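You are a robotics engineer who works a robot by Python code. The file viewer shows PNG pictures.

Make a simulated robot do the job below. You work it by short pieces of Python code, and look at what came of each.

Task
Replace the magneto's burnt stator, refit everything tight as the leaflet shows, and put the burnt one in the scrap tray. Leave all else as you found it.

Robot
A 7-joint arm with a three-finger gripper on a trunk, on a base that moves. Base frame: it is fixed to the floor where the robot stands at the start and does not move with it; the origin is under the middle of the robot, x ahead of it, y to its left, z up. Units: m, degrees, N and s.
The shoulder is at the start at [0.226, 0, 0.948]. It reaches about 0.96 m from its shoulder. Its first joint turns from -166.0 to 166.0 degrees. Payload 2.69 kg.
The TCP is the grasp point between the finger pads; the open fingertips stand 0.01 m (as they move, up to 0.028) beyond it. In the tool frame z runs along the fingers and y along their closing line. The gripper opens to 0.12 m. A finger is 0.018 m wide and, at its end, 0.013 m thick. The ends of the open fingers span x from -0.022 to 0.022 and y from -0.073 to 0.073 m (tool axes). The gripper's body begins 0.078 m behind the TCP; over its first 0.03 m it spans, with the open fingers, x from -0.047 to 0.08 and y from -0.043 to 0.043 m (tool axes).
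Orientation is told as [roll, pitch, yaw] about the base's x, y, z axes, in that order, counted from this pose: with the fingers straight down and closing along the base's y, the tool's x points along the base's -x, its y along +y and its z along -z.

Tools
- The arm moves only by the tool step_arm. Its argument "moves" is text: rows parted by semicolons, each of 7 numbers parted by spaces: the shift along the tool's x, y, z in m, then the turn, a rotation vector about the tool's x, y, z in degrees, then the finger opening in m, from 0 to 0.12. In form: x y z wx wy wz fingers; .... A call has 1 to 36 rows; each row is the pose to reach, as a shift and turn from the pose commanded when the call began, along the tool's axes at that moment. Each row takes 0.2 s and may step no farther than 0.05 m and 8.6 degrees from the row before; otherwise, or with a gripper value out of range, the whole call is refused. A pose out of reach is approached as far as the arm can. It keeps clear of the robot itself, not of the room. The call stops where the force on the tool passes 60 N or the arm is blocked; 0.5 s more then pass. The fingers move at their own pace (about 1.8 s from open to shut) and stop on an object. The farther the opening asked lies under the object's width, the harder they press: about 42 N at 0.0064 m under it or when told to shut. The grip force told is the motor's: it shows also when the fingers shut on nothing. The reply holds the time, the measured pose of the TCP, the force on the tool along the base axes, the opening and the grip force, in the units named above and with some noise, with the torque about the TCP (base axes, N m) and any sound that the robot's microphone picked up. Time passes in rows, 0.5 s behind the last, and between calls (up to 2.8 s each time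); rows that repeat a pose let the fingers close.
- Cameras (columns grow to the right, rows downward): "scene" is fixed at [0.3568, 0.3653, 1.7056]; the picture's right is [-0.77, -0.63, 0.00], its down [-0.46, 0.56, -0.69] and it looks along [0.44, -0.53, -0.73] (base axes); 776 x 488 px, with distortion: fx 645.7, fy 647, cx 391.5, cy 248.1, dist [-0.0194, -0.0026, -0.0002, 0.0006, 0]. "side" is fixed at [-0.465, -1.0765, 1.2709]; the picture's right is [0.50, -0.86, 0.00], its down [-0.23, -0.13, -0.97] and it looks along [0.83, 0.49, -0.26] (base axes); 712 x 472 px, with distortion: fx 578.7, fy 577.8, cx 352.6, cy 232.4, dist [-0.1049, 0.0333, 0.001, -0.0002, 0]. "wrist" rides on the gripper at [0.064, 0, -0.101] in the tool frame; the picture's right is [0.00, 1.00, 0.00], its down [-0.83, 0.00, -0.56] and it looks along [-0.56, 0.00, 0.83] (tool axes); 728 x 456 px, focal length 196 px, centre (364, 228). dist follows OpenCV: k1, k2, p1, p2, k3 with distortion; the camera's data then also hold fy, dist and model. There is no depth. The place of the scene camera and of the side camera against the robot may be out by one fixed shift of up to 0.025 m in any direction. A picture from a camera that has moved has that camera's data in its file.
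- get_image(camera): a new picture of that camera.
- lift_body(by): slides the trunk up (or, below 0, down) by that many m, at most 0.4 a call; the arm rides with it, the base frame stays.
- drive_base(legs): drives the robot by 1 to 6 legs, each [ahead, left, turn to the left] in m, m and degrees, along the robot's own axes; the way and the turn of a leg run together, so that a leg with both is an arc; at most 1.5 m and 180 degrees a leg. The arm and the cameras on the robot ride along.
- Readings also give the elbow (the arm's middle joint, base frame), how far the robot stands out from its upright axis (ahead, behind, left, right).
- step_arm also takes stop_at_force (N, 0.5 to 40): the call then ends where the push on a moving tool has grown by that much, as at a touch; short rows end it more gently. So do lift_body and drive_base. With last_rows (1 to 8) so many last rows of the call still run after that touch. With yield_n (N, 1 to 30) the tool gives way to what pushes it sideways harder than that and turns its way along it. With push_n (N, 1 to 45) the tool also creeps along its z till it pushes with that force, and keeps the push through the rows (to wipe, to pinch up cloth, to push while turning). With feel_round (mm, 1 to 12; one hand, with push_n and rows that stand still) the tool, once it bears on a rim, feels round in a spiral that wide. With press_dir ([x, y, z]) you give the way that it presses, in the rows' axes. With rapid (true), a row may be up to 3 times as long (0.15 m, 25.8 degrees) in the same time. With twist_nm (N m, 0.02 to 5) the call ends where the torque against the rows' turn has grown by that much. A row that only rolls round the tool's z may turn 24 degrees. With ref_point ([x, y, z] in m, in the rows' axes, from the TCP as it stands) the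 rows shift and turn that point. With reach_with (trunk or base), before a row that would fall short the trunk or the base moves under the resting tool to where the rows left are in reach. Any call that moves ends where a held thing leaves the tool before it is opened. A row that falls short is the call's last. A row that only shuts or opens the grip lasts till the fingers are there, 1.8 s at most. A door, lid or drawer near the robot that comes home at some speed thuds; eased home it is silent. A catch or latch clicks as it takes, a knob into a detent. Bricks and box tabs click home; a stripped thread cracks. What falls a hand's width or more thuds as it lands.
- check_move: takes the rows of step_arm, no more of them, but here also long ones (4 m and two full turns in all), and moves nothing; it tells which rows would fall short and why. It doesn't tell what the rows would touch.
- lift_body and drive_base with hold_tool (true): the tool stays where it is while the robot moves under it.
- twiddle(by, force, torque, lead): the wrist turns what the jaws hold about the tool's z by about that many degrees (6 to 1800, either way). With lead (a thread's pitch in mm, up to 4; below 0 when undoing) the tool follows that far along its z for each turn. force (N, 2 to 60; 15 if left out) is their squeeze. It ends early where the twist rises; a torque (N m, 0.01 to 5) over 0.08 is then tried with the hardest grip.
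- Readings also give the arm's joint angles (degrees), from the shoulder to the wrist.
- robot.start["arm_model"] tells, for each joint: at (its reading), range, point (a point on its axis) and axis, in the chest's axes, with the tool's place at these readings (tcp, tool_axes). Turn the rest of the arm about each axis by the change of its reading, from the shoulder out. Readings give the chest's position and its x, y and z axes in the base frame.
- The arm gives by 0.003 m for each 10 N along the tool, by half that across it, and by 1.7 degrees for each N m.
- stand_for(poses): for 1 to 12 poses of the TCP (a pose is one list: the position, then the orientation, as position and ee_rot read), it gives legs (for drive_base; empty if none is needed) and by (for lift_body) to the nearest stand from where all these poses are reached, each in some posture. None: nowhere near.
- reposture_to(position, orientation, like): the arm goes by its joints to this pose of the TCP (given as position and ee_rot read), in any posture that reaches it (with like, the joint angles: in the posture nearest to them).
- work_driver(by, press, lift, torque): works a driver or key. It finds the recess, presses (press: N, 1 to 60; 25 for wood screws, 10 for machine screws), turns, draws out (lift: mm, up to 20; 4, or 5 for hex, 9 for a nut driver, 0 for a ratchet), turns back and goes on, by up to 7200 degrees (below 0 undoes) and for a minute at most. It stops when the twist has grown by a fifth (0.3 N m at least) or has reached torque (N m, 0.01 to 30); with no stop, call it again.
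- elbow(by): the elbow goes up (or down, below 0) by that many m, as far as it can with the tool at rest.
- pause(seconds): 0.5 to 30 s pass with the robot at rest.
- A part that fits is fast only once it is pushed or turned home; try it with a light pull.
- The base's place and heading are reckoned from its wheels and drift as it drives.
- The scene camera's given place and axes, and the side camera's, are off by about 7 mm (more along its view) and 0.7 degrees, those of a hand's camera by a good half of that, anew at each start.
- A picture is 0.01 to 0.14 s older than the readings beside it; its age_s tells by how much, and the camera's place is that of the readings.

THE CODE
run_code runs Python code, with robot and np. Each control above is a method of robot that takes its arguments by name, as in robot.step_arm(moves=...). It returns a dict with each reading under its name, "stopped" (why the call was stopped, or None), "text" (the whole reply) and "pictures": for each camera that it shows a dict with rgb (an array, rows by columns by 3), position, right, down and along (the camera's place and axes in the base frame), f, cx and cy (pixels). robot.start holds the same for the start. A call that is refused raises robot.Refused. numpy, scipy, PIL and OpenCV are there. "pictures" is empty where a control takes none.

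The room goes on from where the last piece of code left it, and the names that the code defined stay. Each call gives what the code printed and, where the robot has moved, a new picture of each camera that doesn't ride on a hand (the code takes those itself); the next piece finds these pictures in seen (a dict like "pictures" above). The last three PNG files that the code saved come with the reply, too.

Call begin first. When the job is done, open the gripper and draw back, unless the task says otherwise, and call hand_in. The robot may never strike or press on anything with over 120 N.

Request:
begin()

```text
The code runs in /workdir/runs/start0.
time: 0.0
position: [0.494, 0.0645, 1.0569]
ee_rot: [0.1, -0.1, 0.0]
force: [-0.9, -0.4, 0.8]
torque: [0.01, 0.01, 0.01]
opening: 0.12
finger_force: 0.0
joint angles: [54.4, 113.6, -42.9, 116.2, -43.6, 115.2, -96.9]
elbow: [0.4316, -0.2453, 1.1168]
trunk travel left (down, up): [-0.525, 0.088]
robot x, y, heading: [-0.0005, 0.0014, -0.1]
stands out: [0.54, 0.306, 0.306, 0.316]
chest position: [0.1259, 0.0001, 0.9469]
chest axes: [[1.0, 0.0, 0.0], [0.0, 1.0, 0.0], [0.0, 0.0, 1.0]]
at 0 s; pictures: scene, side
```

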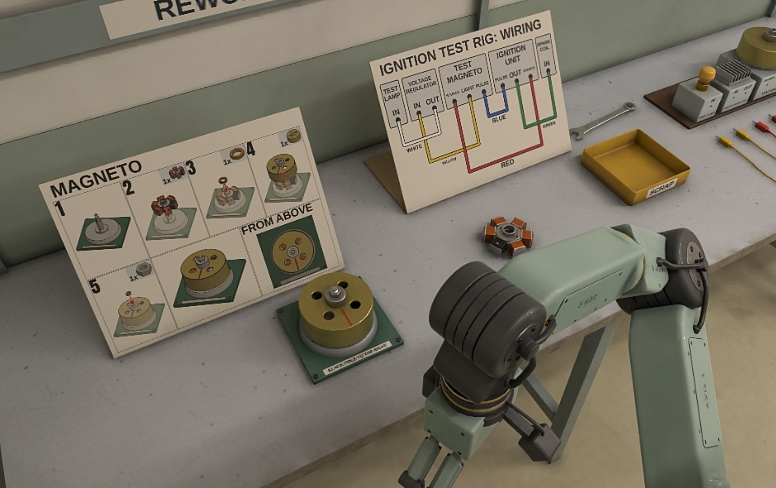

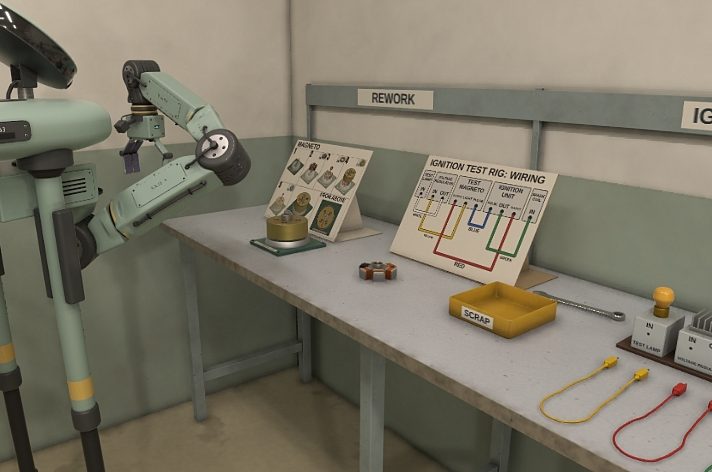

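```python
from PIL import Image
import cv2, json
print({k:v for k,v in robot.start.items() if k not in ('pictures','text')})
P=robot.start['pictures']
for k,v in P.items():
    print(k,{a:b for a,b in v.items() if a!='rgb'})
def crop(pic,x0,y0,x1,y1,s,name):
    a=pic['rgb'] if isinstance(pic,dict) else pic
    im=Image.fromarray(np.asarray(a).astype(np.uint8)).crop((x0,y0,x1,y1))
    im=im.resize((int((x1-x0)*s),int((y1-y0)*s)),Image.BICUBIC)
    im.save(name)
crop(P['scene'],30,100,360,370,4,'a.png')
crop(P['scene'],260,200,560,400,4,'b.png')
r=robot.get_image(camera='wrist')
print(r['text'])
Image.fromarray(r['pictures']['wrist']['rgb']).save('c.png')
```

```text
{'stopped': None, 'time': 0.0, 'position': [0.494, 0.0645, 1.0569], 'ee_rot': [0.1, -0.1, 0.0], 'force': [-0.9, -0.4, 0.8], 'torque': [0.01, 0.01, 0.01], 'opening': 0.12, 'finger_force': 0.0, 'joint angles': [54.4, 113.6, -42.9, 116.2, -43.6, 115.2, -96.9], 'elbow': [0.4316, -0.2453, 1.1168], 'trunk travel left (down, up)': [-0.525, 0.088], 'robot x, y, heading': [-0.0005, 0.0014, -0.1], 'stands out': [0.54, 0.306, 0.306, 0.316], 'chest position': [0.1259, 0.0001, 0.9469], 'chest axes': [[1.0, 0.0, 0.0], [0.0, 1.0, 0.0], [0.0, 0.0, 1.0]], 'arm_model': {'at': [54.37, 113.62, -42.91, 116.19, -43.63, 115.16, -96.86], 'range': [[-164.0, 164.0], [-66.0, 124.0], [-147.0, 147.0], [2.0, 147.0], [-164.0, 164.0], [-115.0, 115.0], [-172.0, 172.0]], 'point': [[0.1, 0.0, 0.1], [0.1, 0.0, 0.0], [0.1576, -0.0804, 0.0433], [0.3057, -0.2457, 0.1679], [0.3409, -0.1558, 0.2401], [0.3672, 0.0642, 0.3442], [0.3673, 0.0642, 0.2742]], 'axis': [[0.0, 0.0, -1.0], [-0.8128, -0.5826, 0.0], [0.5338, -0.7447, 0.4007], [-0.7542, -0.2049, 0.6238], [0.1076, 0.8987, 0.4253], [-0.9929, 0.1193, -0.0009], [0.0009, -0.0001, -1.0]], 'slides': [False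, False, False, False, False, False, False], 'tcp': [0.3675, 0.0642, 0.1088], 'tool_axes': [[-1.0, -0.0002, -0.0009], [-0.0002, 1.0, -0.0001], [0.0009, -0.0001, -1.0]]}}
scene {'position': array([0.3568, 0.3653, 1.7056]), 'right': array([-0.773 , -0.6343,  0.    ]), 'down': array([-0.4601,  0.5607, -0.6885]), 'along': array([ 0.4367, -0.5322, -0.7253]), 'f': 645.7, 'cx': 391.5, 'cy': 248.1, 'fy': 647.0, 'dist': array([-0.0194, -0.0026, -0.0002,  0.0006,  0.    ]), 'model': 'radial', 'age_s': 0.045}
wrist {'position': array([0.428 , 0.0643, 1.1592]), 'right': array([-0.005,  1.   ,  0.001]), 'down': array([0.8305, 0.0036, 0.5569]), 'along': array([ 0.5569,  0.0036, -0.8305]), 'f': 196.1, 'cx': 364.0, 'cy': 228.0, 'age_s': 0.032}
side {'position': array([-0.465 , -1.0765,  1.2709]), 'right': array([ 0.5035, -0.864 ,  0.    ]), 'down': array([-0.226 , -0.1317, -0.9652]), 'along': array([ 0.8339,  0.4859, -0.2616]), 'f': 578.7, 'cx': 352.6, 'cy': 232.4, 'fy': 577.8, 'dist': array([-0.1049,  0.0333,  0.001 , -0.0002,  0.    ]), 'model': 'radial', 'age_s': 0.025}
taken
at 0 s; pictures: a.png, b.png, c.png
```

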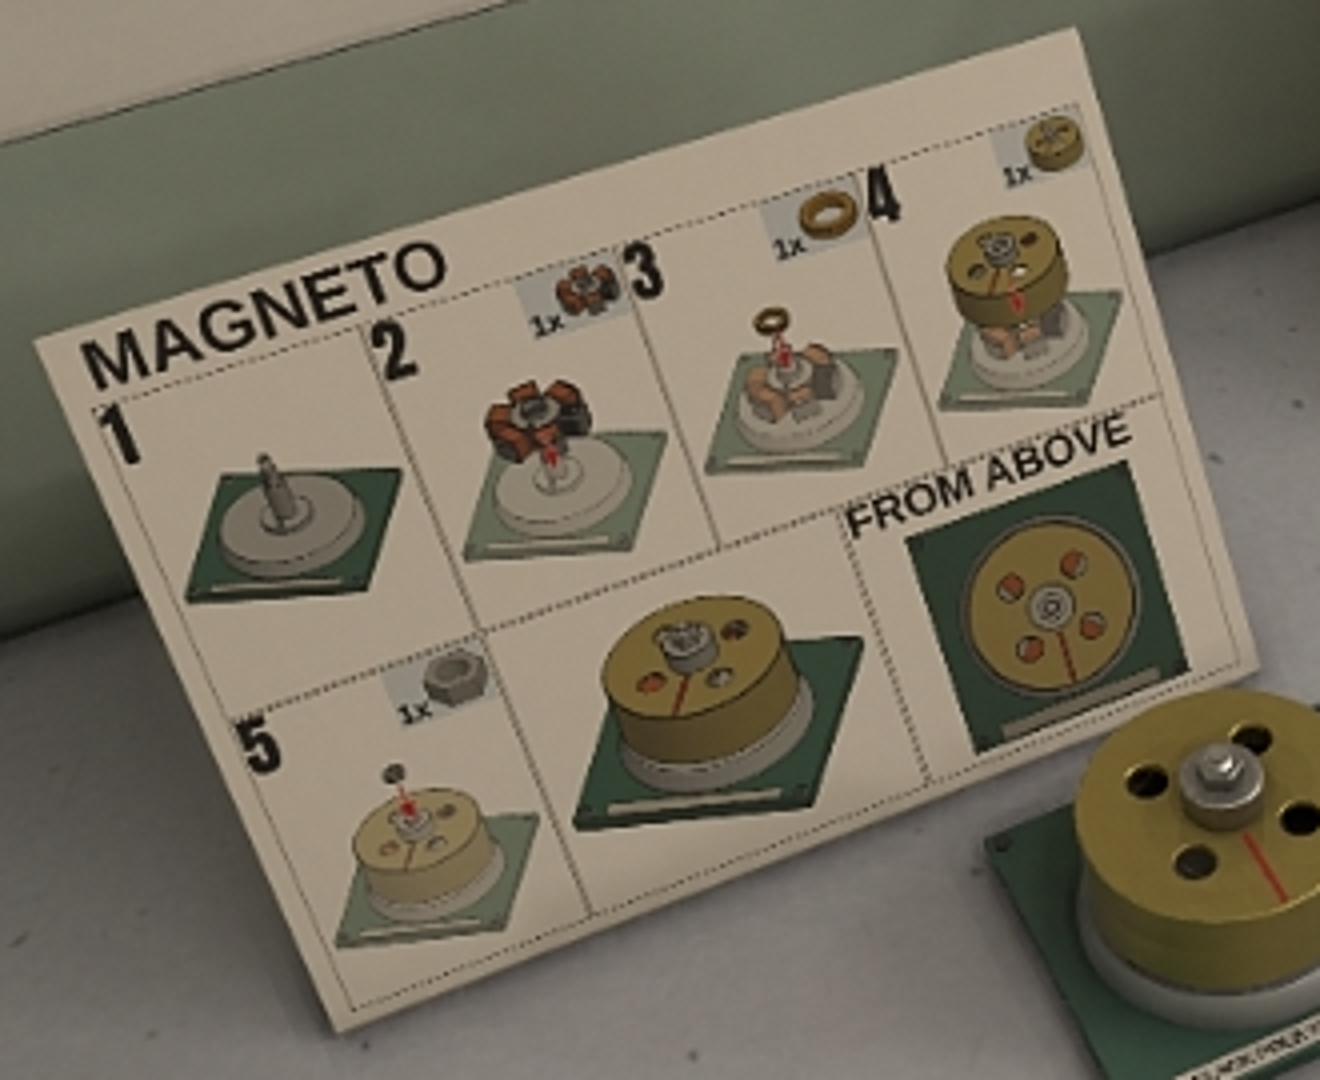

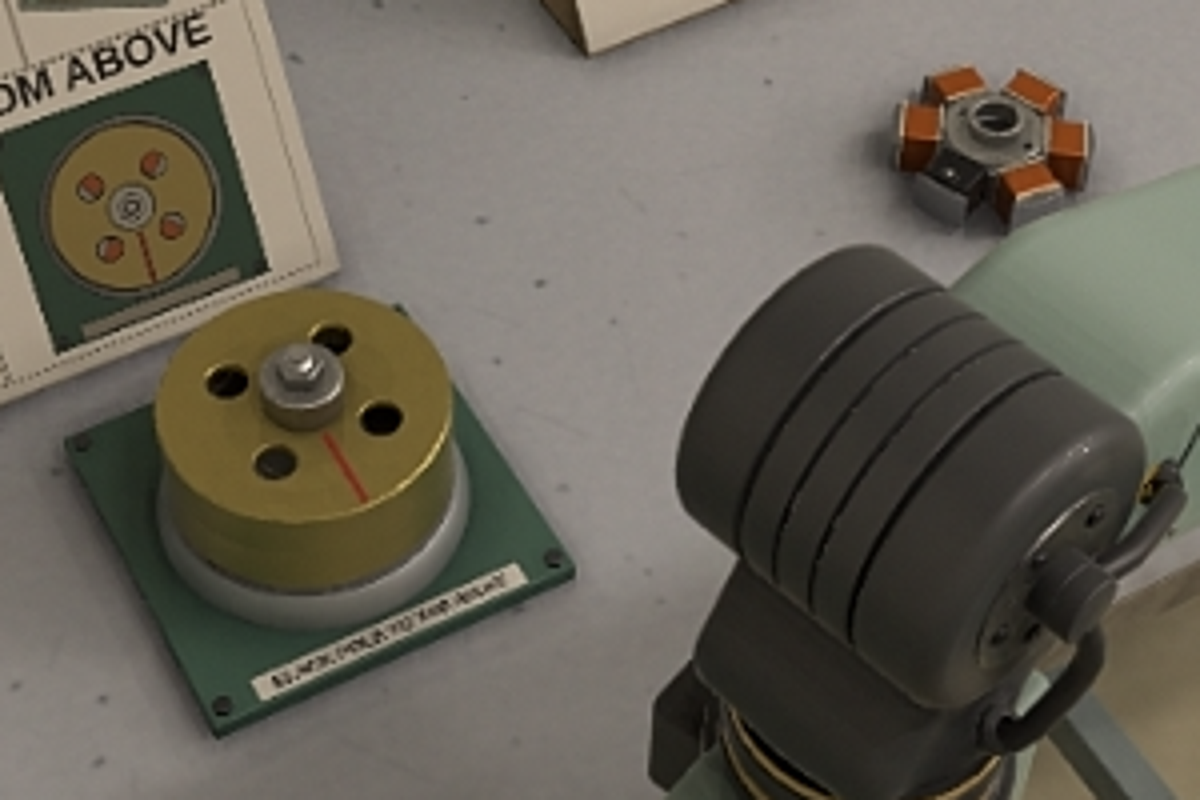

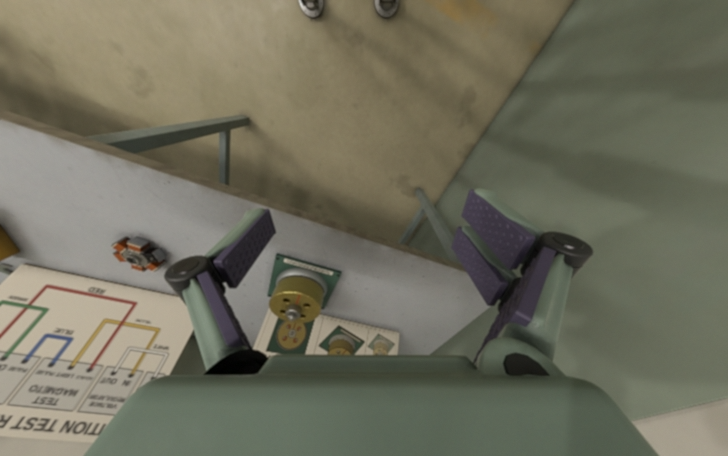

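```python
from scipy.spatial.transform import Rotation as Rot
np.set_printoptions(precision=4,suppress=True,linewidth=160)
def Kd(pic):
    K=np.array([[pic['f'],0,pic['cx']],[0,pic.get('fy',pic['f']),pic['cy']],[0,0,1.]])
    d=np.array(pic.get('dist',np.zeros(5)),float)
    return K,d
def ray(pic,u,v):
    K,d=Kd(pic)
    p=cv2.undistortPoints(np.array([[[u,v]]],float),K,d)[0,0]
    r=p[0]*np.array(pic['right'])+p[1]*np.array(pic['down'])+np.array(pic['along'])
    return np.array(pic['position'],float),r/np.linalg.norm(r)
def onz(pic,u,v,z):
    o,r=ray(pic,u,v); return o+r*(z-o[2])/r[2]
def proj(pic,X):
    K,d=Kd(pic)
    X=np.atleast_2d(np.array(X,float))-np.array(pic['position'])
    C=np.stack([X@np.array(pic['right']),X@np.array(pic['down']),X@np.array(pic['along'])],1)
    p,_=cv2.projectPoints(C,np.zeros(3),np.zeros(3),K,d)
    return p[:,0,:].squeeze()
def tri(obs):
    A=np.zeros((3,3));b=np.zeros(3)
    R=[ray(*o) for o in obs]
    for o,r in R:
        M=np.eye(3)-np.outer(r,r);A+=M;b+=M@o
    X=np.linalg.solve(A,b)
    return X,[float(np.linalg.norm(np.cross(X-o,r))) for o,r in R]
S=P['scene'];D=P['side'];W=r['pictures']['wrist']
print('nut',tri([(S,335,291),(D,287,216)]))
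print('stator',tri([(S,508.5,229.5),(D,377,264)]))
print('corner FL',tri([(S,314.5,383),(D,250,241)]))
print('corner FR',tri([(S,403.5,343),(D,278,254)]))
print('corner BR',tri([(S,359.5,277),(D,326,245)]))
crop(D,230,130,430,300,5,'a.png')
crop(W,90,200,430,380,4,'b.png')
```

```text
nut (array([ 0.8533, -0.0954,  0.8839]), [0.0087838488794682, 0.008783848879468238])
stator (array([ 0.7363, -0.4513,  0.8288]), [0.006755029471544069, 0.006755029471544261])
corner FL (array([0.8055, 0.0137, 0.7999]), [0.002779569038031823, 0.0027795690380318983])
corner FR (array([ 0.743 , -0.1381,  0.8003]), [0.0028755692269484927, 0.002875569226948178])
corner BR (array([ 0.8957, -0.1993,  0.799 ]), [0.0063308018568439895, 0.006330801856843861])
at 0 s; pictures: a.png, b.png
```

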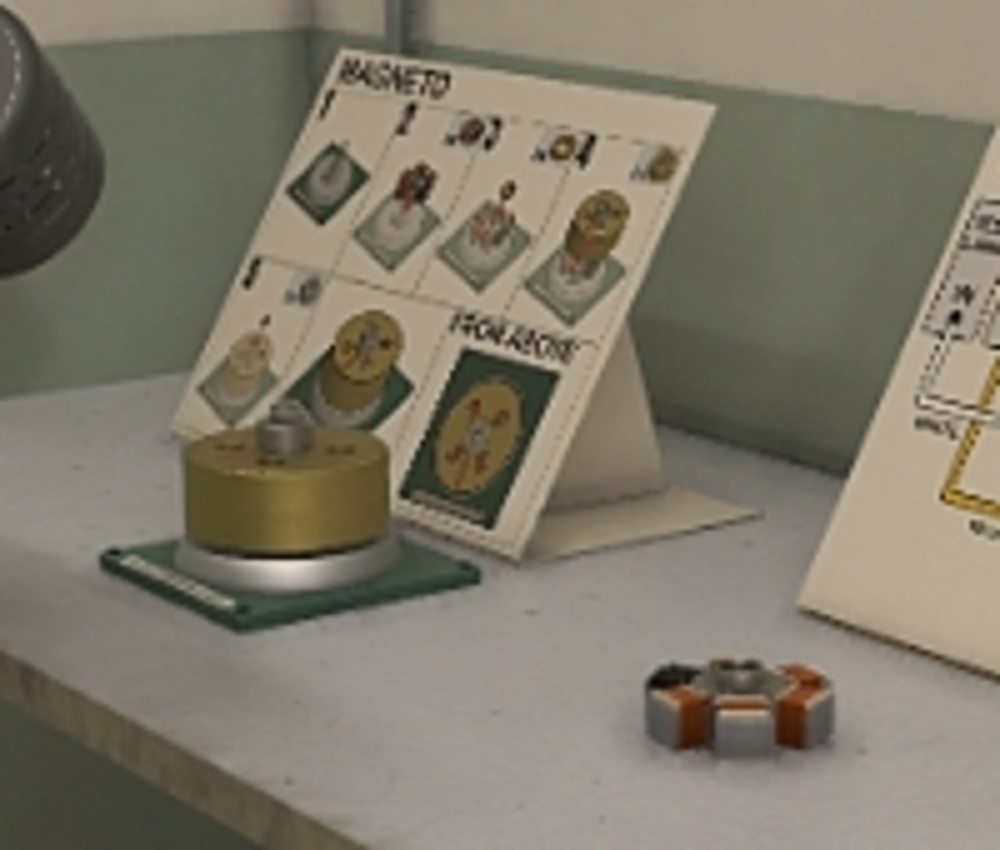

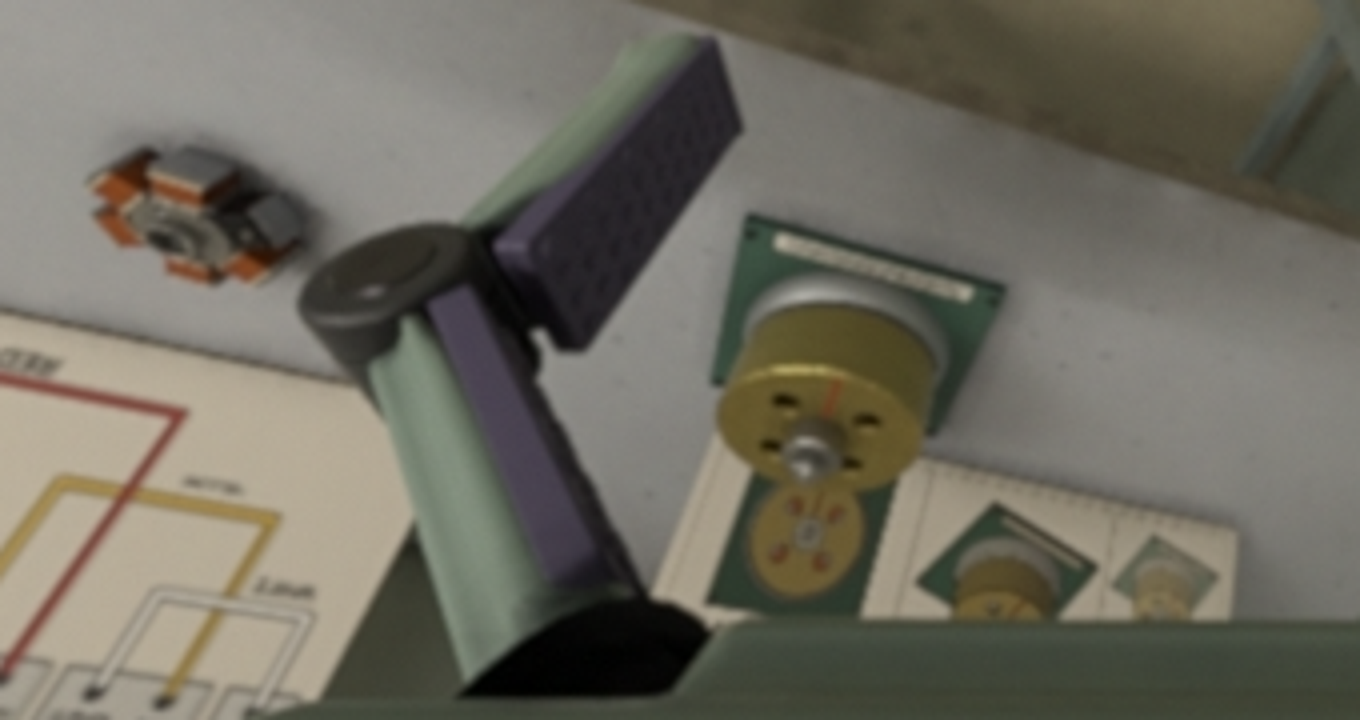

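```python
zt=0.792
for n,(u,v) in dict(edge1=(270,487),edge2=(420,402),edge3=(580,328),edge4=(760,240),leafL=(114,358),leafR=(345,267),wirL=(407,213),wirR=(571,150),span1=(576,135),span2=(630,107)).items():
    print(n,onz(S,u,v,zt))
for n,(u,v) in dict(t1=(583,151),t2=(638,130),t3=(690,168),t4=(634,192)).items():
    print(n,onz(S,u,v,zt+0.035))
print('leaf top R',tri([(S,299,107),(D,373,151)]))
print('leaf top L',tri([(S,38,185),(D,298,140)]))
print('wir top L',tri([(S,370,62),(D,429,155)]))
print('wir top R',tri([(S,550,10),(D,559,174)]))
R0=np.diag([-1.,1,-1])
def Rof(e): return Rot.from_euler('xyz',e,degrees=True).as_matrix()@R0
def eof(R): return Rot.from_matrix(R@R0).as_euler('xyz',degrees=True)
last=dict(robot.start)
def show(r,full=False):
    global last
    if 'position' in r: last=r
    if full: print(r['text'])
    else:
        print('t',r.get('time'),'p',r.get('position'),'e',r.get('ee_rot'),'F',r.get('force'),'T',r.get('torque'),'op',r.get('opening'),'ff',r.get('finger_force'),'stopped',r.get('stopped'))
        known={'stopped','time','position','ee_rot','force','torque','opening','finger_force','joint angles','elbow','trunk travel left (down, up)','robot x, y, heading','stands out','chest position','chest axes','text','pictures'}
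        ex={k:v for k,v in r.items() if k not in known}
        if ex: print('   ',ex)
    return r
poses=[[0.853,-0.095,0.88,0,0,-22],[0.853,-0.095,1.0,0,0,-22],[0.736,-0.451,0.81,0,0,-22],[0.66,-0.74,0.85,0,0,-22]]
print(robot.stand_for(poses=poses)['text'])
```

```text
edge1 [0.7409 0.1748 0.792 ]
edge2 [ 0.6578 -0.073   0.792 ]
edge3 [ 0.5301 -0.3655  0.792 ]
edge4 [ 0.3553 -0.7862  0.792 ]
leafL [1.107  0.1892 0.792 ]
leafR [ 0.9438 -0.2109  0.792 ]
wirL [ 0.9452 -0.4021  0.792 ]
wirR [ 0.7856 -0.8031  0.792 ]
span1 [ 0.804  -0.8613  0.792 ]
span2 [ 0.7558 -1.0492  0.792 ]
t1 [ 0.7471 -0.772   0.827 ]
t2 [ 0.6867 -0.9215  0.827 ]
t3 [ 0.5425 -0.8655  0.827 ]
t4 [ 0.602  -0.7169  0.827 ]
leaf top R (array([ 1.0733, -0.2567,  1.0603]), [0.008499612163098748, 0.00849961216309916])
leaf top L (array([1.2398, 0.1375, 1.0569]), [0.008469254602520859, 0.008469254602520975])
wir top L (array([ 1.0703, -0.4403,  1.0626]), [0.009940959685371294, 0.009940959685371323])
wir top R (array([ 0.9135, -0.8329,  1.0645]), [0.009732461460649246, 0.009732461460649084])
legs: [[0.225, -0.225, 0.0]]
by: 0.0
at 0 s; pictures: scene, side
```

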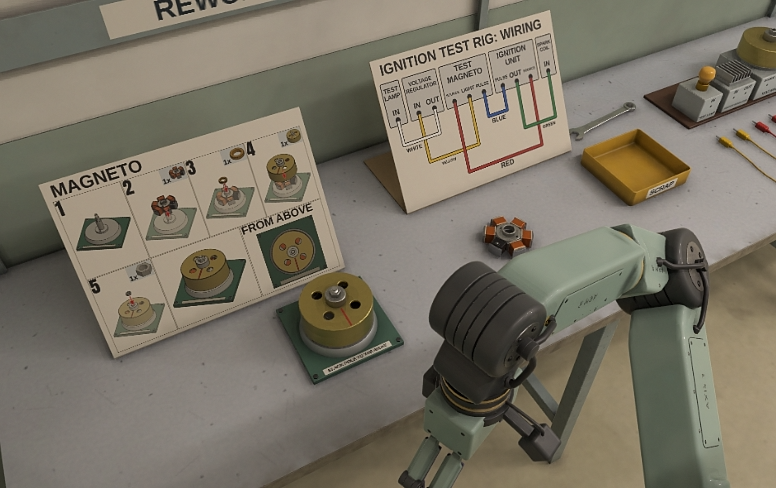

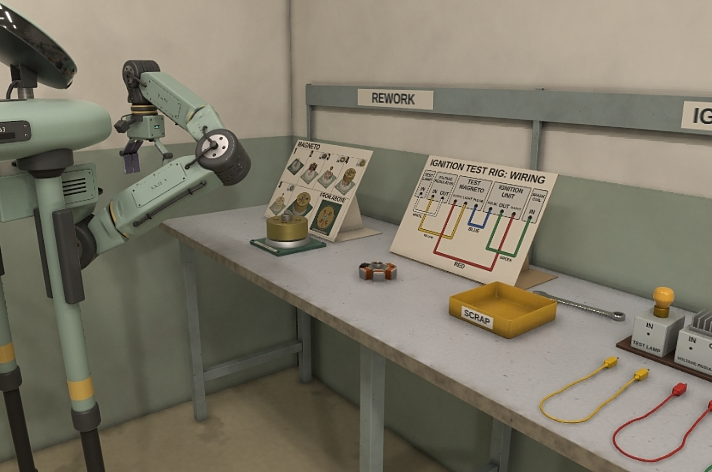

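```python
r=show(robot.lift_body(by=0.06))
r=show(robot.drive_base(legs=[[0,0,-22.3],[0.12,0.06,0]]),True)
```

```text
t 1.3 p [0.4931, 0.0636, 1.1155] e [0.1, 0.0, 0.0] F [0.6, -0.3, -0.2] T [-0.03, 0.03, -0.02] op 0.12 ff 0.0 stopped None
time: 4.0
position: [0.6133, -0.1256, 1.1172]
ee_rot: [0.0, 0.0, -23.0]
force: [0.9, 0.1, -0.4]
torque: [0.0, 0.0, 0.01]
opening: 0.12
finger_force: 0.0
joint angles: [54.4, 113.5, -43.0, 116.3, -43.7, 115.1, -96.8]
elbow: [0.4338, -0.3868, 1.1771]
trunk travel left (down, up): [-0.586, 0.027]
robot x, y, heading: [0.1403, 0.0081, -23.3]
stands out: [0.541, 0.306, 0.306, 0.316]
chest position: [0.2507, -0.0398, 1.008]
chest axes: [[0.9201, -0.3916, -0.0003], [0.3916, 0.9201, -0.0002], [0.0004, 0.0001, 1.0]]
at 4 s; pictures: scene, side
```

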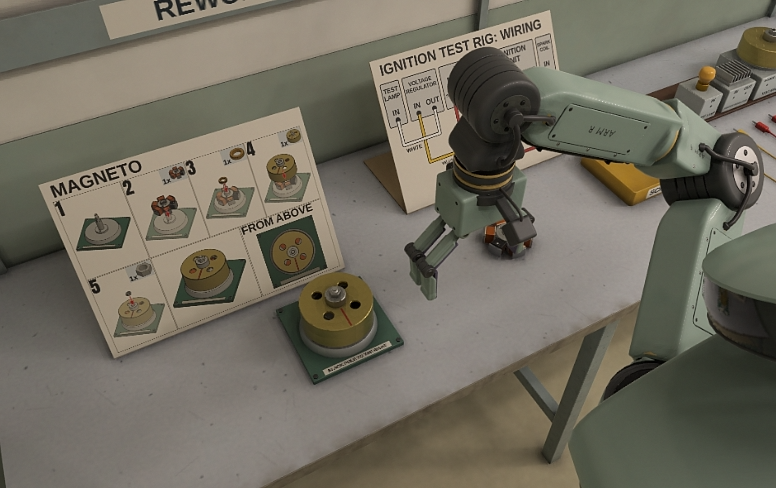

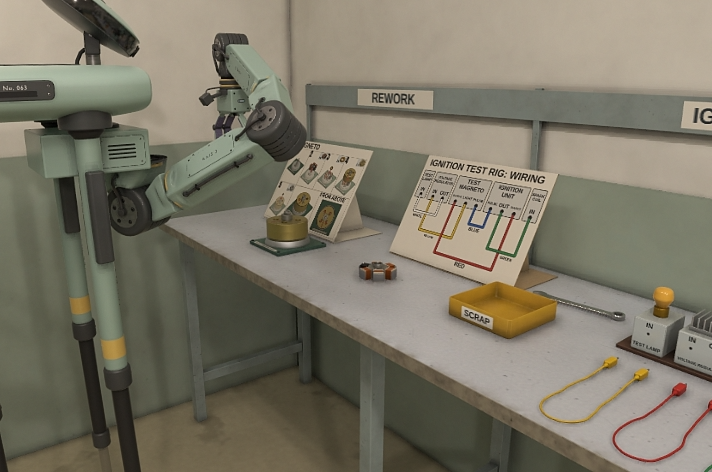

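```python
OP=0.12
def cur():
    return np.array(last['position'],float),Rof(last['ee_rot'])
def fmt(rows): return '; '.join(' '.join('%.5f'%x for x in r) for r in rows)
def mkrows(dp,rv,op,step=0.03,ang=6,nmin=1,hold=0):
    n=max(nmin,int(np.ceil(np.linalg.norm(dp)/step-1e-9)),int(np.ceil(np.linalg.norm(rv)/ang-1e-9)))
    rows=[list(np.array(dp)*(i+1)/n)+list(np.array(rv)*(i+1)/n)+[op] for i in range(n)]
    return rows+[rows[-1]]*hold
def goto(p,e,op=None,step=0.03,ang=6,hold=0,quiet=False,**kw):
    global OP
    if op is not None: OP=op
    p0,Rc=cur()
    Rt=Rof(e) if np.ndim(e)==1 else e
    dp=Rc.T@(np.array(p,float)-p0); rv=Rot.from_matrix(Rc.T@Rt).as_rotvec(degrees=True)
    rows=mkrows(dp,rv,OP,step,ang,hold=hold)
    assert len(rows)<=36,len(rows)
    r=robot.step_arm(moves=fmt(rows),**kw)
    if quiet:
        globals()['last']=r
        if r['stopped']: show(r)
    else: show(r)
    return r
def chk(p,e):
    p0,Rc=cur()
    dp=Rc.T@(np.array(p,float)-p0); rv=Rot.from_matrix(Rc.T@Rof(e)).as_rotvec(degrees=True)
    print(robot.check_move(moves=fmt(mkrows(dp,rv,OP,0.04,8)))['text'])
def rel(dw=(0,0,0),rv=(0,0,0),op=None,step=0.02,ang=6,hold=0,nmin=1,**kw):
    # dw in base axes, rv in tool axes
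    global OP
    if op is not None: OP=op
    _,Rc=cur()
    rows=mkrows(Rc.T@np.array(dw,float),np.array(rv,float),OP,step,ang,nmin,hold)
    return show(robot.step_arm(moves=fmt(rows),**kw))
PICS={}
def snap(name,cam='wrist',save=None):
    r=robot.get_image(camera=cam)
    p=r['pictures'][cam]; p['tcp']=np.array(last['position']); p['e']=np.array(last['ee_rot'])
    PICS[name]=p
    if save: Image.fromarray(p['rgb']).save(save)
    return p
YAW=-22.5
nn=np.array([np.cos(np.radians(YAW)),np.sin(np.radians(YAW)),0]); tt=np.array([-nn[1],nn[0],0]); zz=np.array([0,0,1.])
M=np.array([0.853,-0.095,0])
chk(M-0.04*nn+zz*0.98,[0,0,YAW])
goto(M-0.06*nn+zz*1.08,[0,0,YAW])
goto(M-0.04*nn+zz*0.97,[0,0,YAW])
print(last['joint angles'],last['elbow'])
w=snap('m1'); crop(w,0,0,728,456,2,'a.png')
```

```text
every row is in reach
t 6.0 p [0.7971, -0.0718, 1.0784] e [-0.1, -0.1, -22.5] F [0.4, -1.0, 0.3] T [0.02, 0.0, -0.02] op 0.12 ff 0.0 stopped None
    {"joints allow a turn about the tool's z of": [280.0, -60.0]}
t 7.3 p [0.8167, -0.0798, 0.9697] e [0.1, 0.3, -22.6] F [0.1, -0.5, -0.4] T [0.0, -0.03, -0.02] op 0.12 ff 0.0 stopped None
    {"joints allow a turn about the tool's z of": [280.0, -70.0]}
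[30.5, 107.1, -74.6, 100.5, -69.7, 101.3, -106.1] [0.5742, -0.3323, 1.1234]
at 7 s; pictures: scene, side, a.png
```

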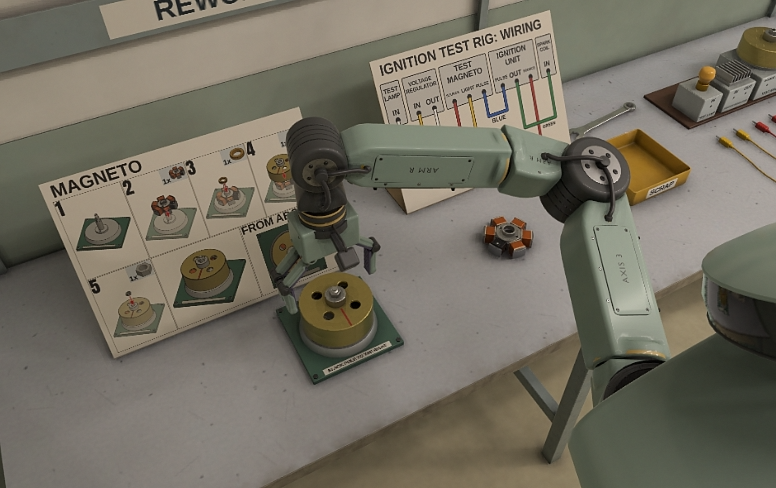

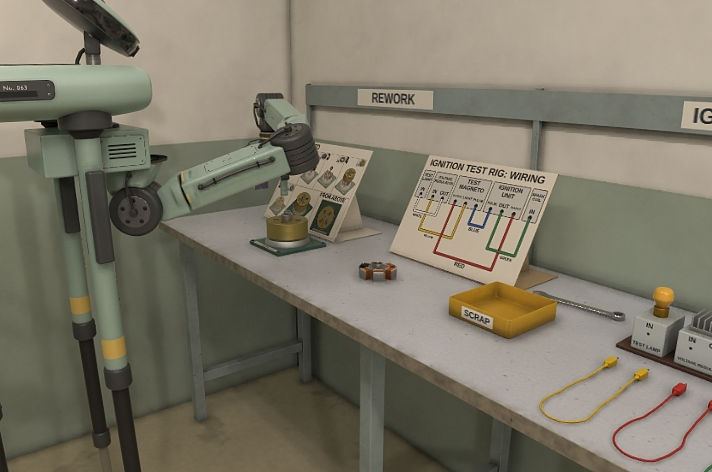

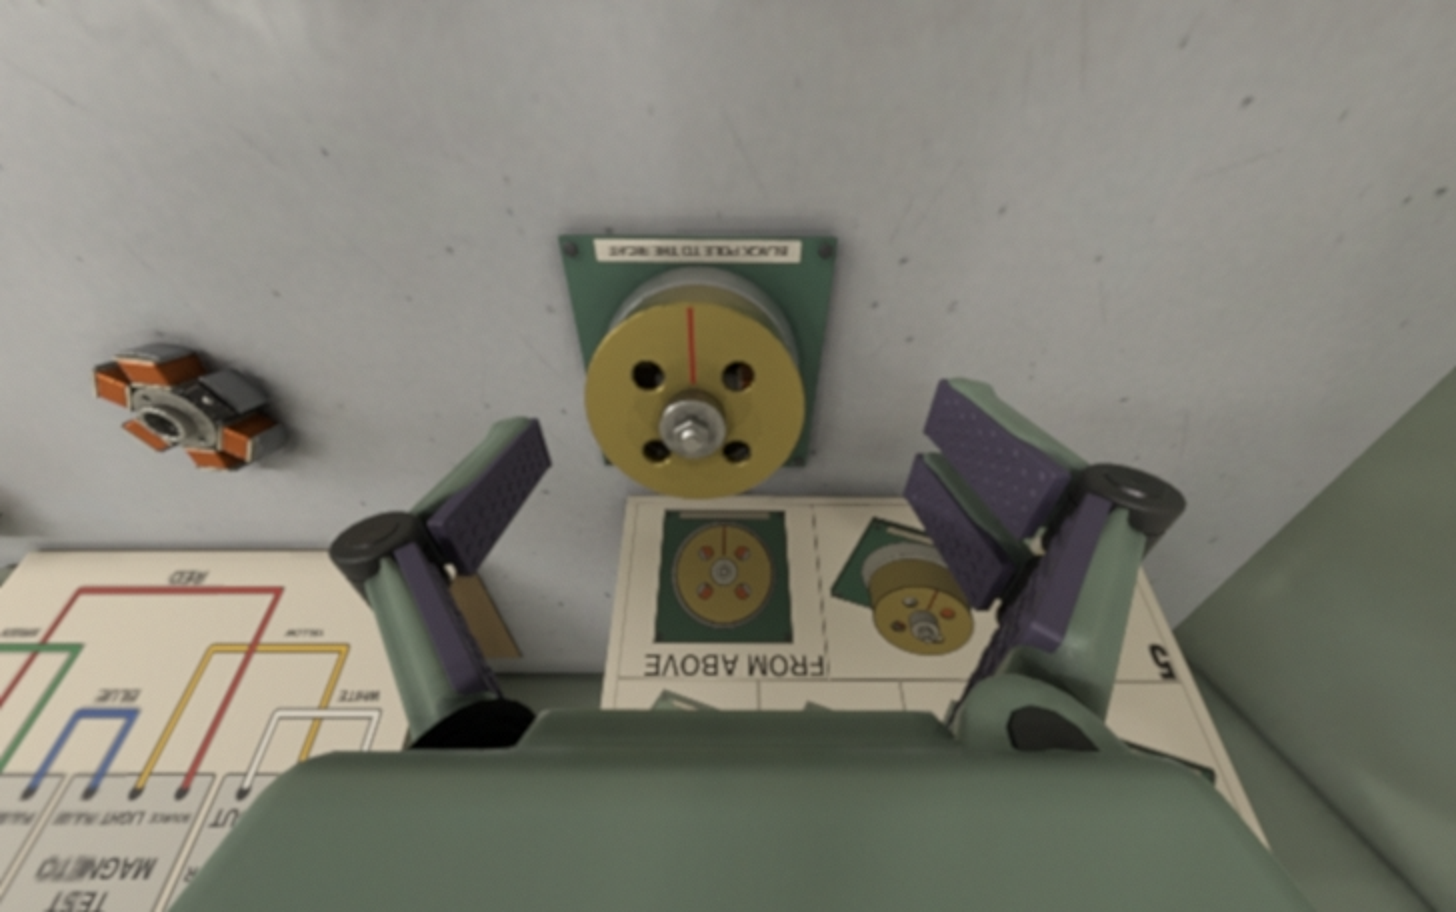

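```python
CAMT=np.array([0.064,0,-0.101])
def Rt(yaw,tilt=0,spin=0):
    # tilt>0: fingers point forward
    return Rot.from_euler('z',yaw,degrees=True).as_matrix()@Rot.from_euler('y',-tilt,degrees=True).as_matrix()@Rot.from_euler('z',spin,degrees=True).as_matrix()@R0
L=1.04*nn+0.335*tt+0.965*zz
R=Rt(YAW,35)
al=R@np.array([-0.56,0,0.83])
cam=L-0.215*np.array(0.89*nn-0.45*zz)
tcp=cam-R@CAMT
print(tcp,tcp@nn,al)
goto(np.array(last['position'])+0.06*zz,[0,0,YAW],quiet=True)
goto(tcp,R,hold=2)
w=snap('leaf1'); 
Image.fromarray(w['rgb'][::-1,::-1]).resize((1456,912),Image.BICUBIC).save('a.png')
```

```text
[ 1.0142 -0.0575  1.0157] 0.9590069509059511 [ 0.8636 -0.3577 -0.3587]
t 10.2 p [1.0123, -0.0551, 1.0179] e [0.1, -35.3, -22.6] F [0.3, -0.2, 0.7] T [0.0, -0.01, 0.01] op 0.12 ff 0.1 stopped None
    {'mean force': [0.84, 0.4, 0.28], "joints allow a turn about the tool's z of": [300.0, -60.0]}
at 10 s; pictures: scene, side, a.png
```

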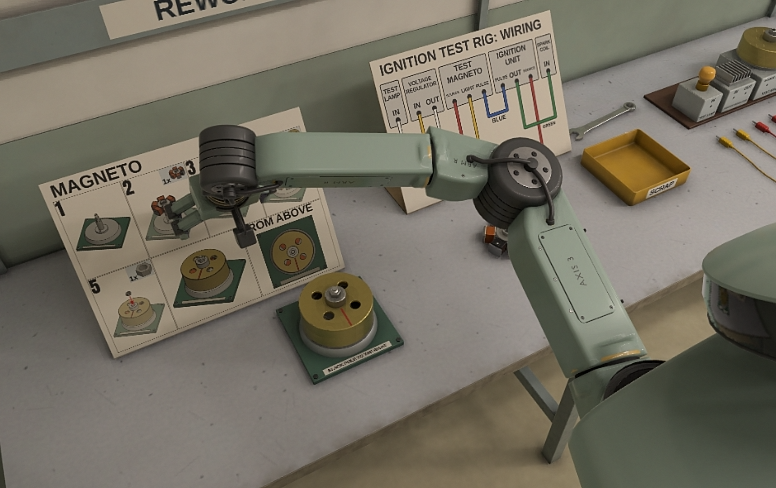

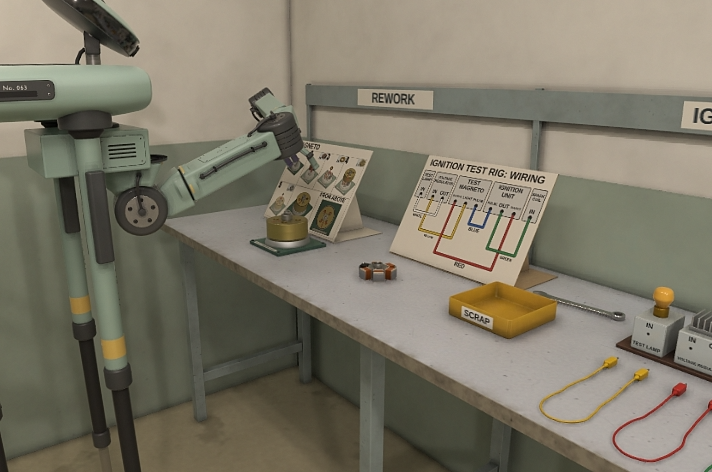

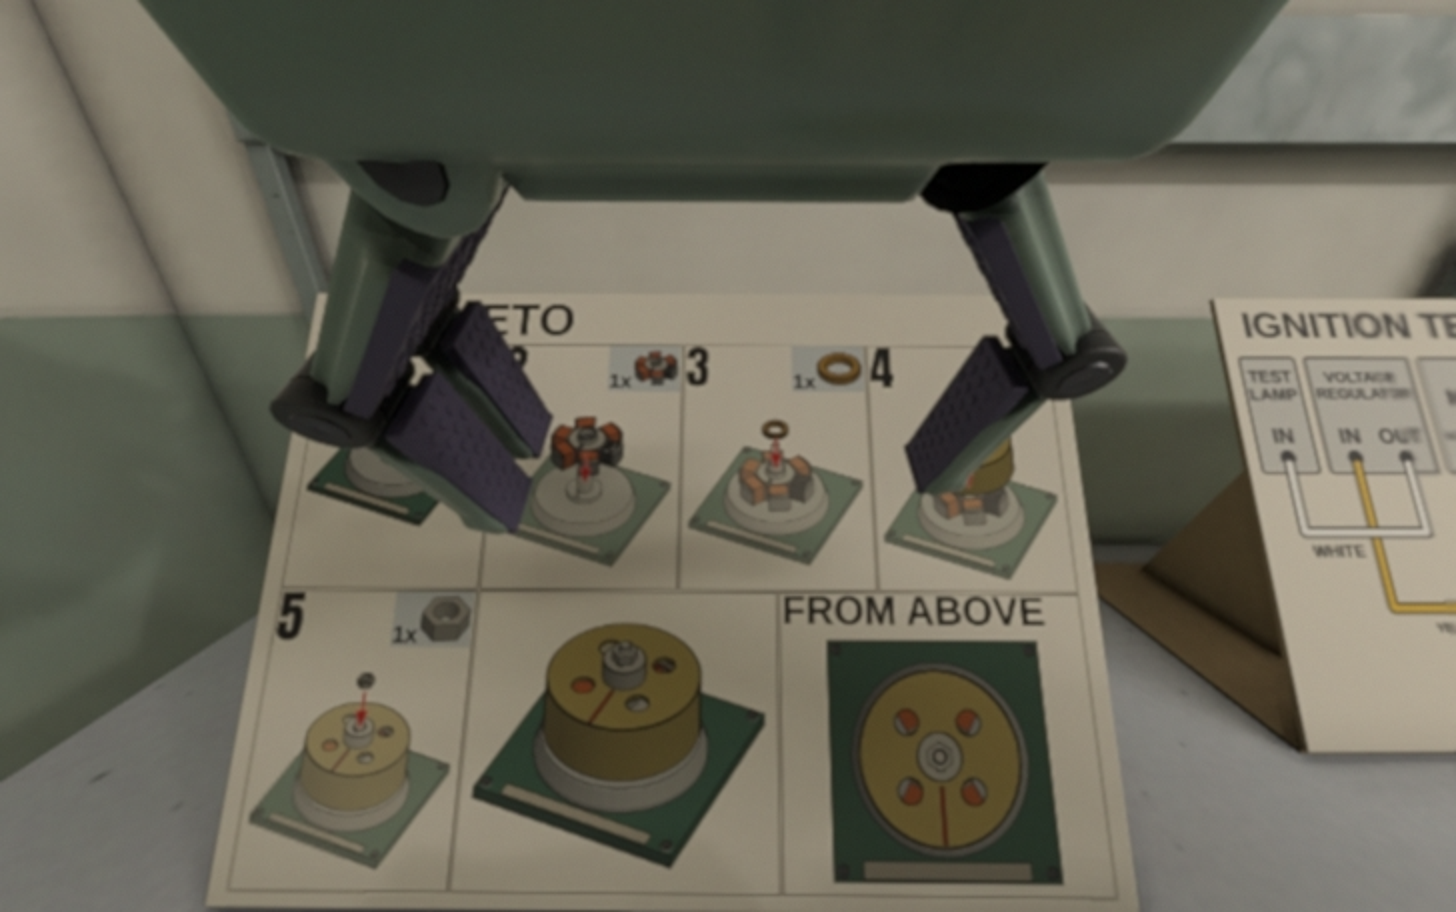

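```python
goto(tcp+0.115*tt+0.02*nn-0.01*zz,R,hold=2)
w=snap('leaf2'); 
im=w['rgb'][::-1,::-1]
crop(im,230,130,500,330,5,'a.png')
goto(tcp+0.01*tt+0.02*nn-0.01*zz,R,hold=2)
w=snap('leaf3'); 
im=w['rgb'][::-1,::-1]
crop(im,230,130,500,330,5,'b.png')
goto(tcp-0.1*nn+0.02*zz,R,quiet=True)
goto(M-0.02*nn+zz*1.0,[0,0,YAW])
```

```text
t 11.6 p [1.0778, 0.0409, 1.0047] e [-0.1, -35.0, -22.5] F [0.3, 0.9, 0.4] T [-0.01, 0.02, 0.01] op 0.12 ff 0.0 stopped None
    {'mean force': [0.71, 0.26, 0.26], "joints allow a turn about the tool's z of": [300.0, -50.0]}
t 13.0 p [1.0377, -0.0559, 1.0064] e [0.0, -35.1, -22.4] F [-0.3, -0.3, 0.1] T [0.0, -0.01, -0.01] op 0.12 ff 0.0 stopped None
    {'mean force': [-0.26, -0.45, -0.52], "joints allow a turn about the tool's z of": [310.0, -60.0]}
t 16.3 p [0.8333, -0.086, 0.9995] e [0.2, 0.0, -22.4] F [-0.5, 0.3, -0.4] T [0.0, -0.05, 0.0] op 0.12 ff 0.1 stopped None
    {"joints allow a turn about the tool's z of": [280.0, -60.0]}
at 16 s; pictures: scene, side, a.png, b.png
```

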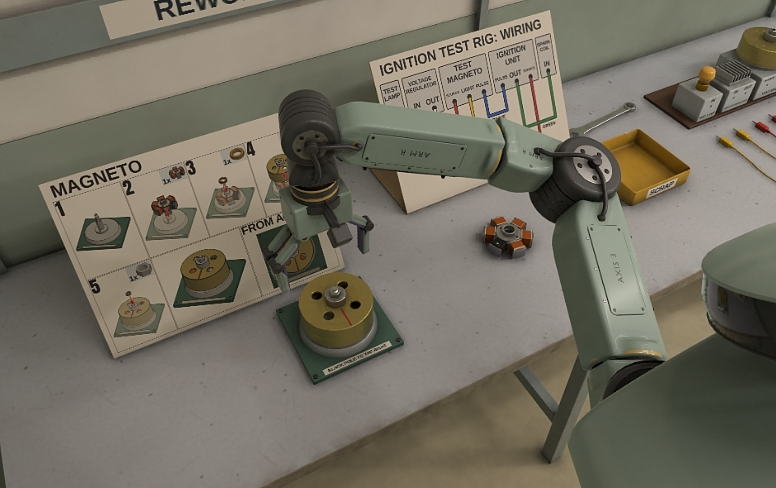

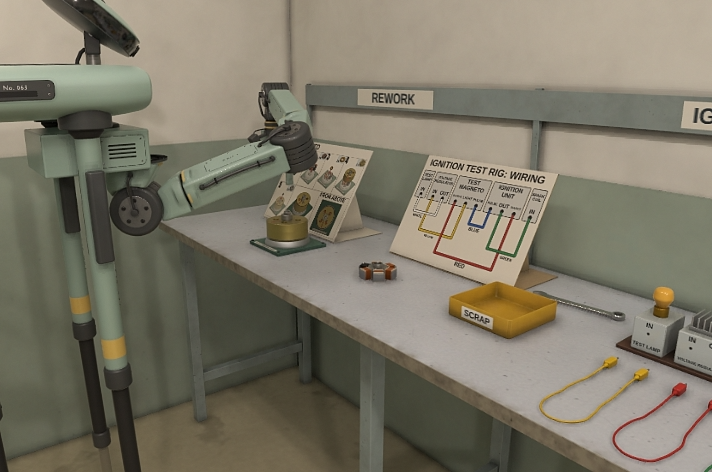

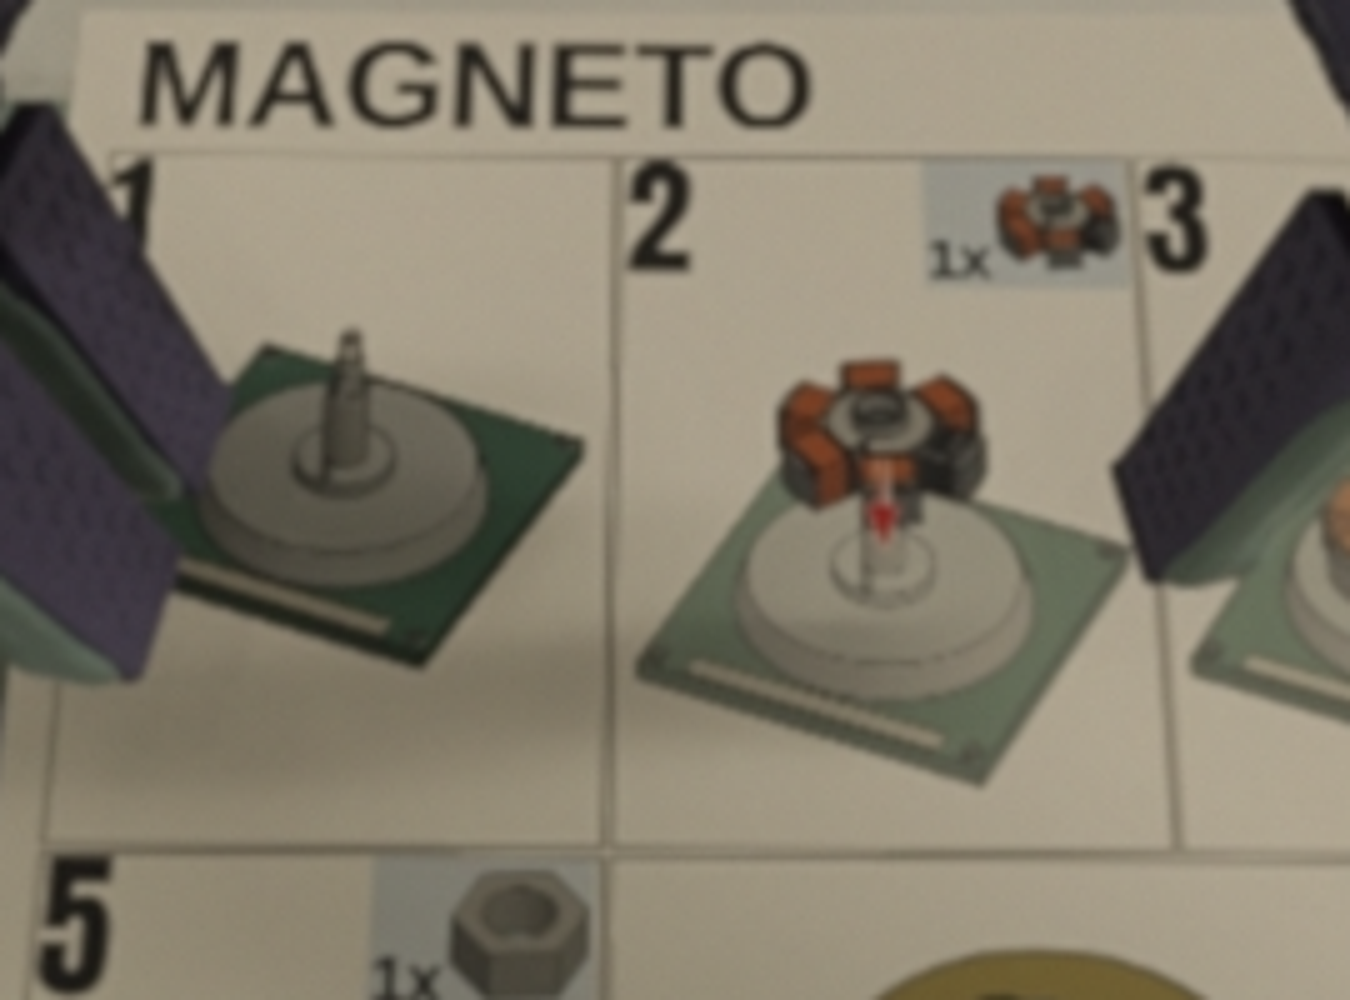

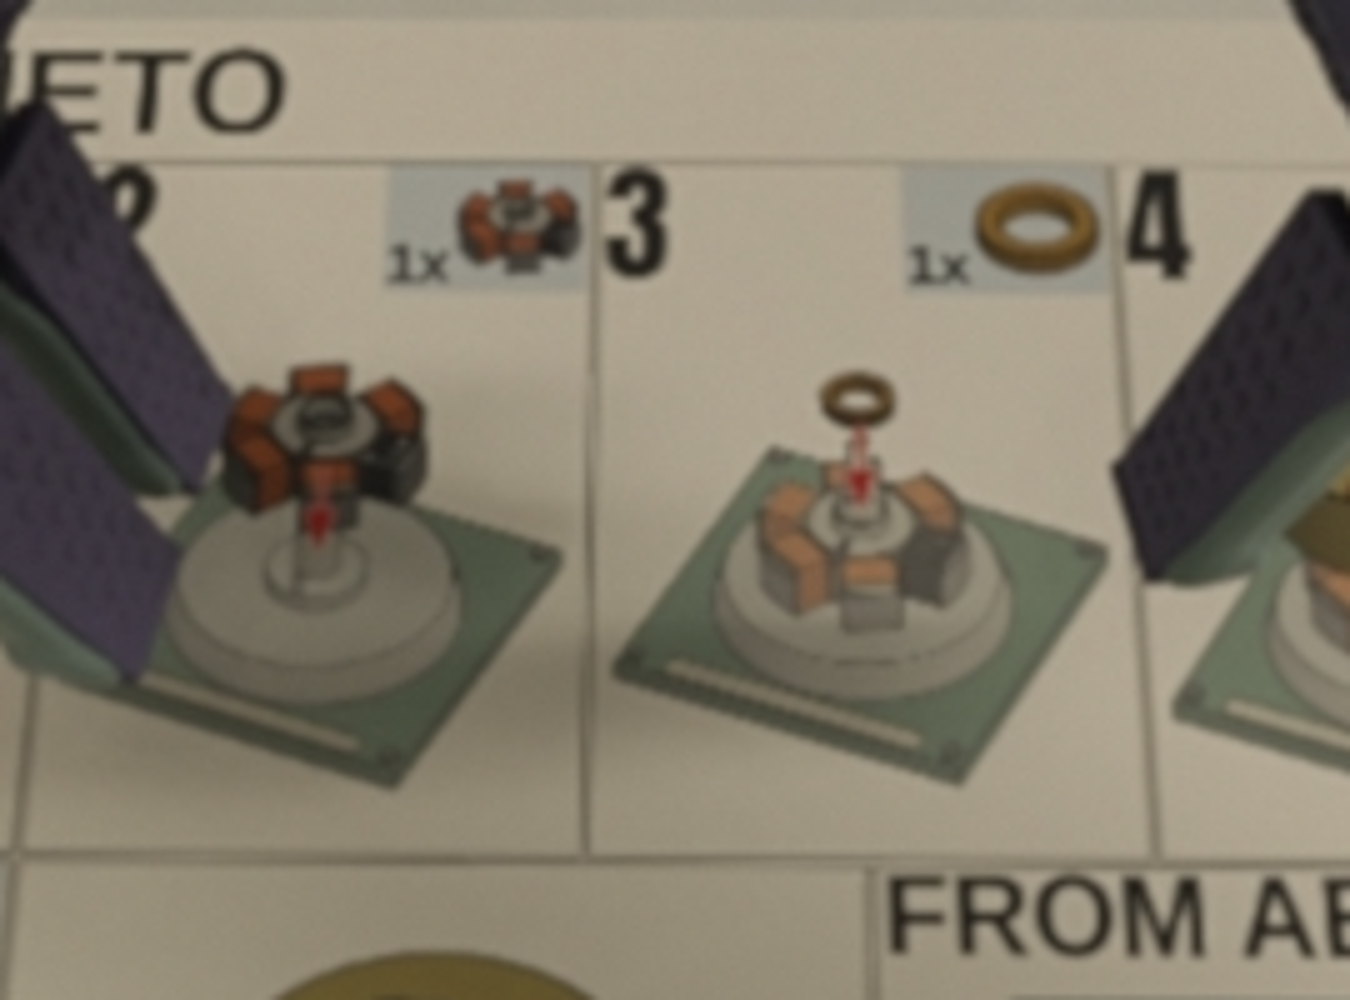

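```python
w2=snap('m2')
print(onz(PICS['m1'],345.5,218,0.885))
crop(w2,264,120,464,280,6,'a.png')
```

```text
[ 0.8505 -0.1163  0.885 ]
at 16 s; pictures: a.png
```

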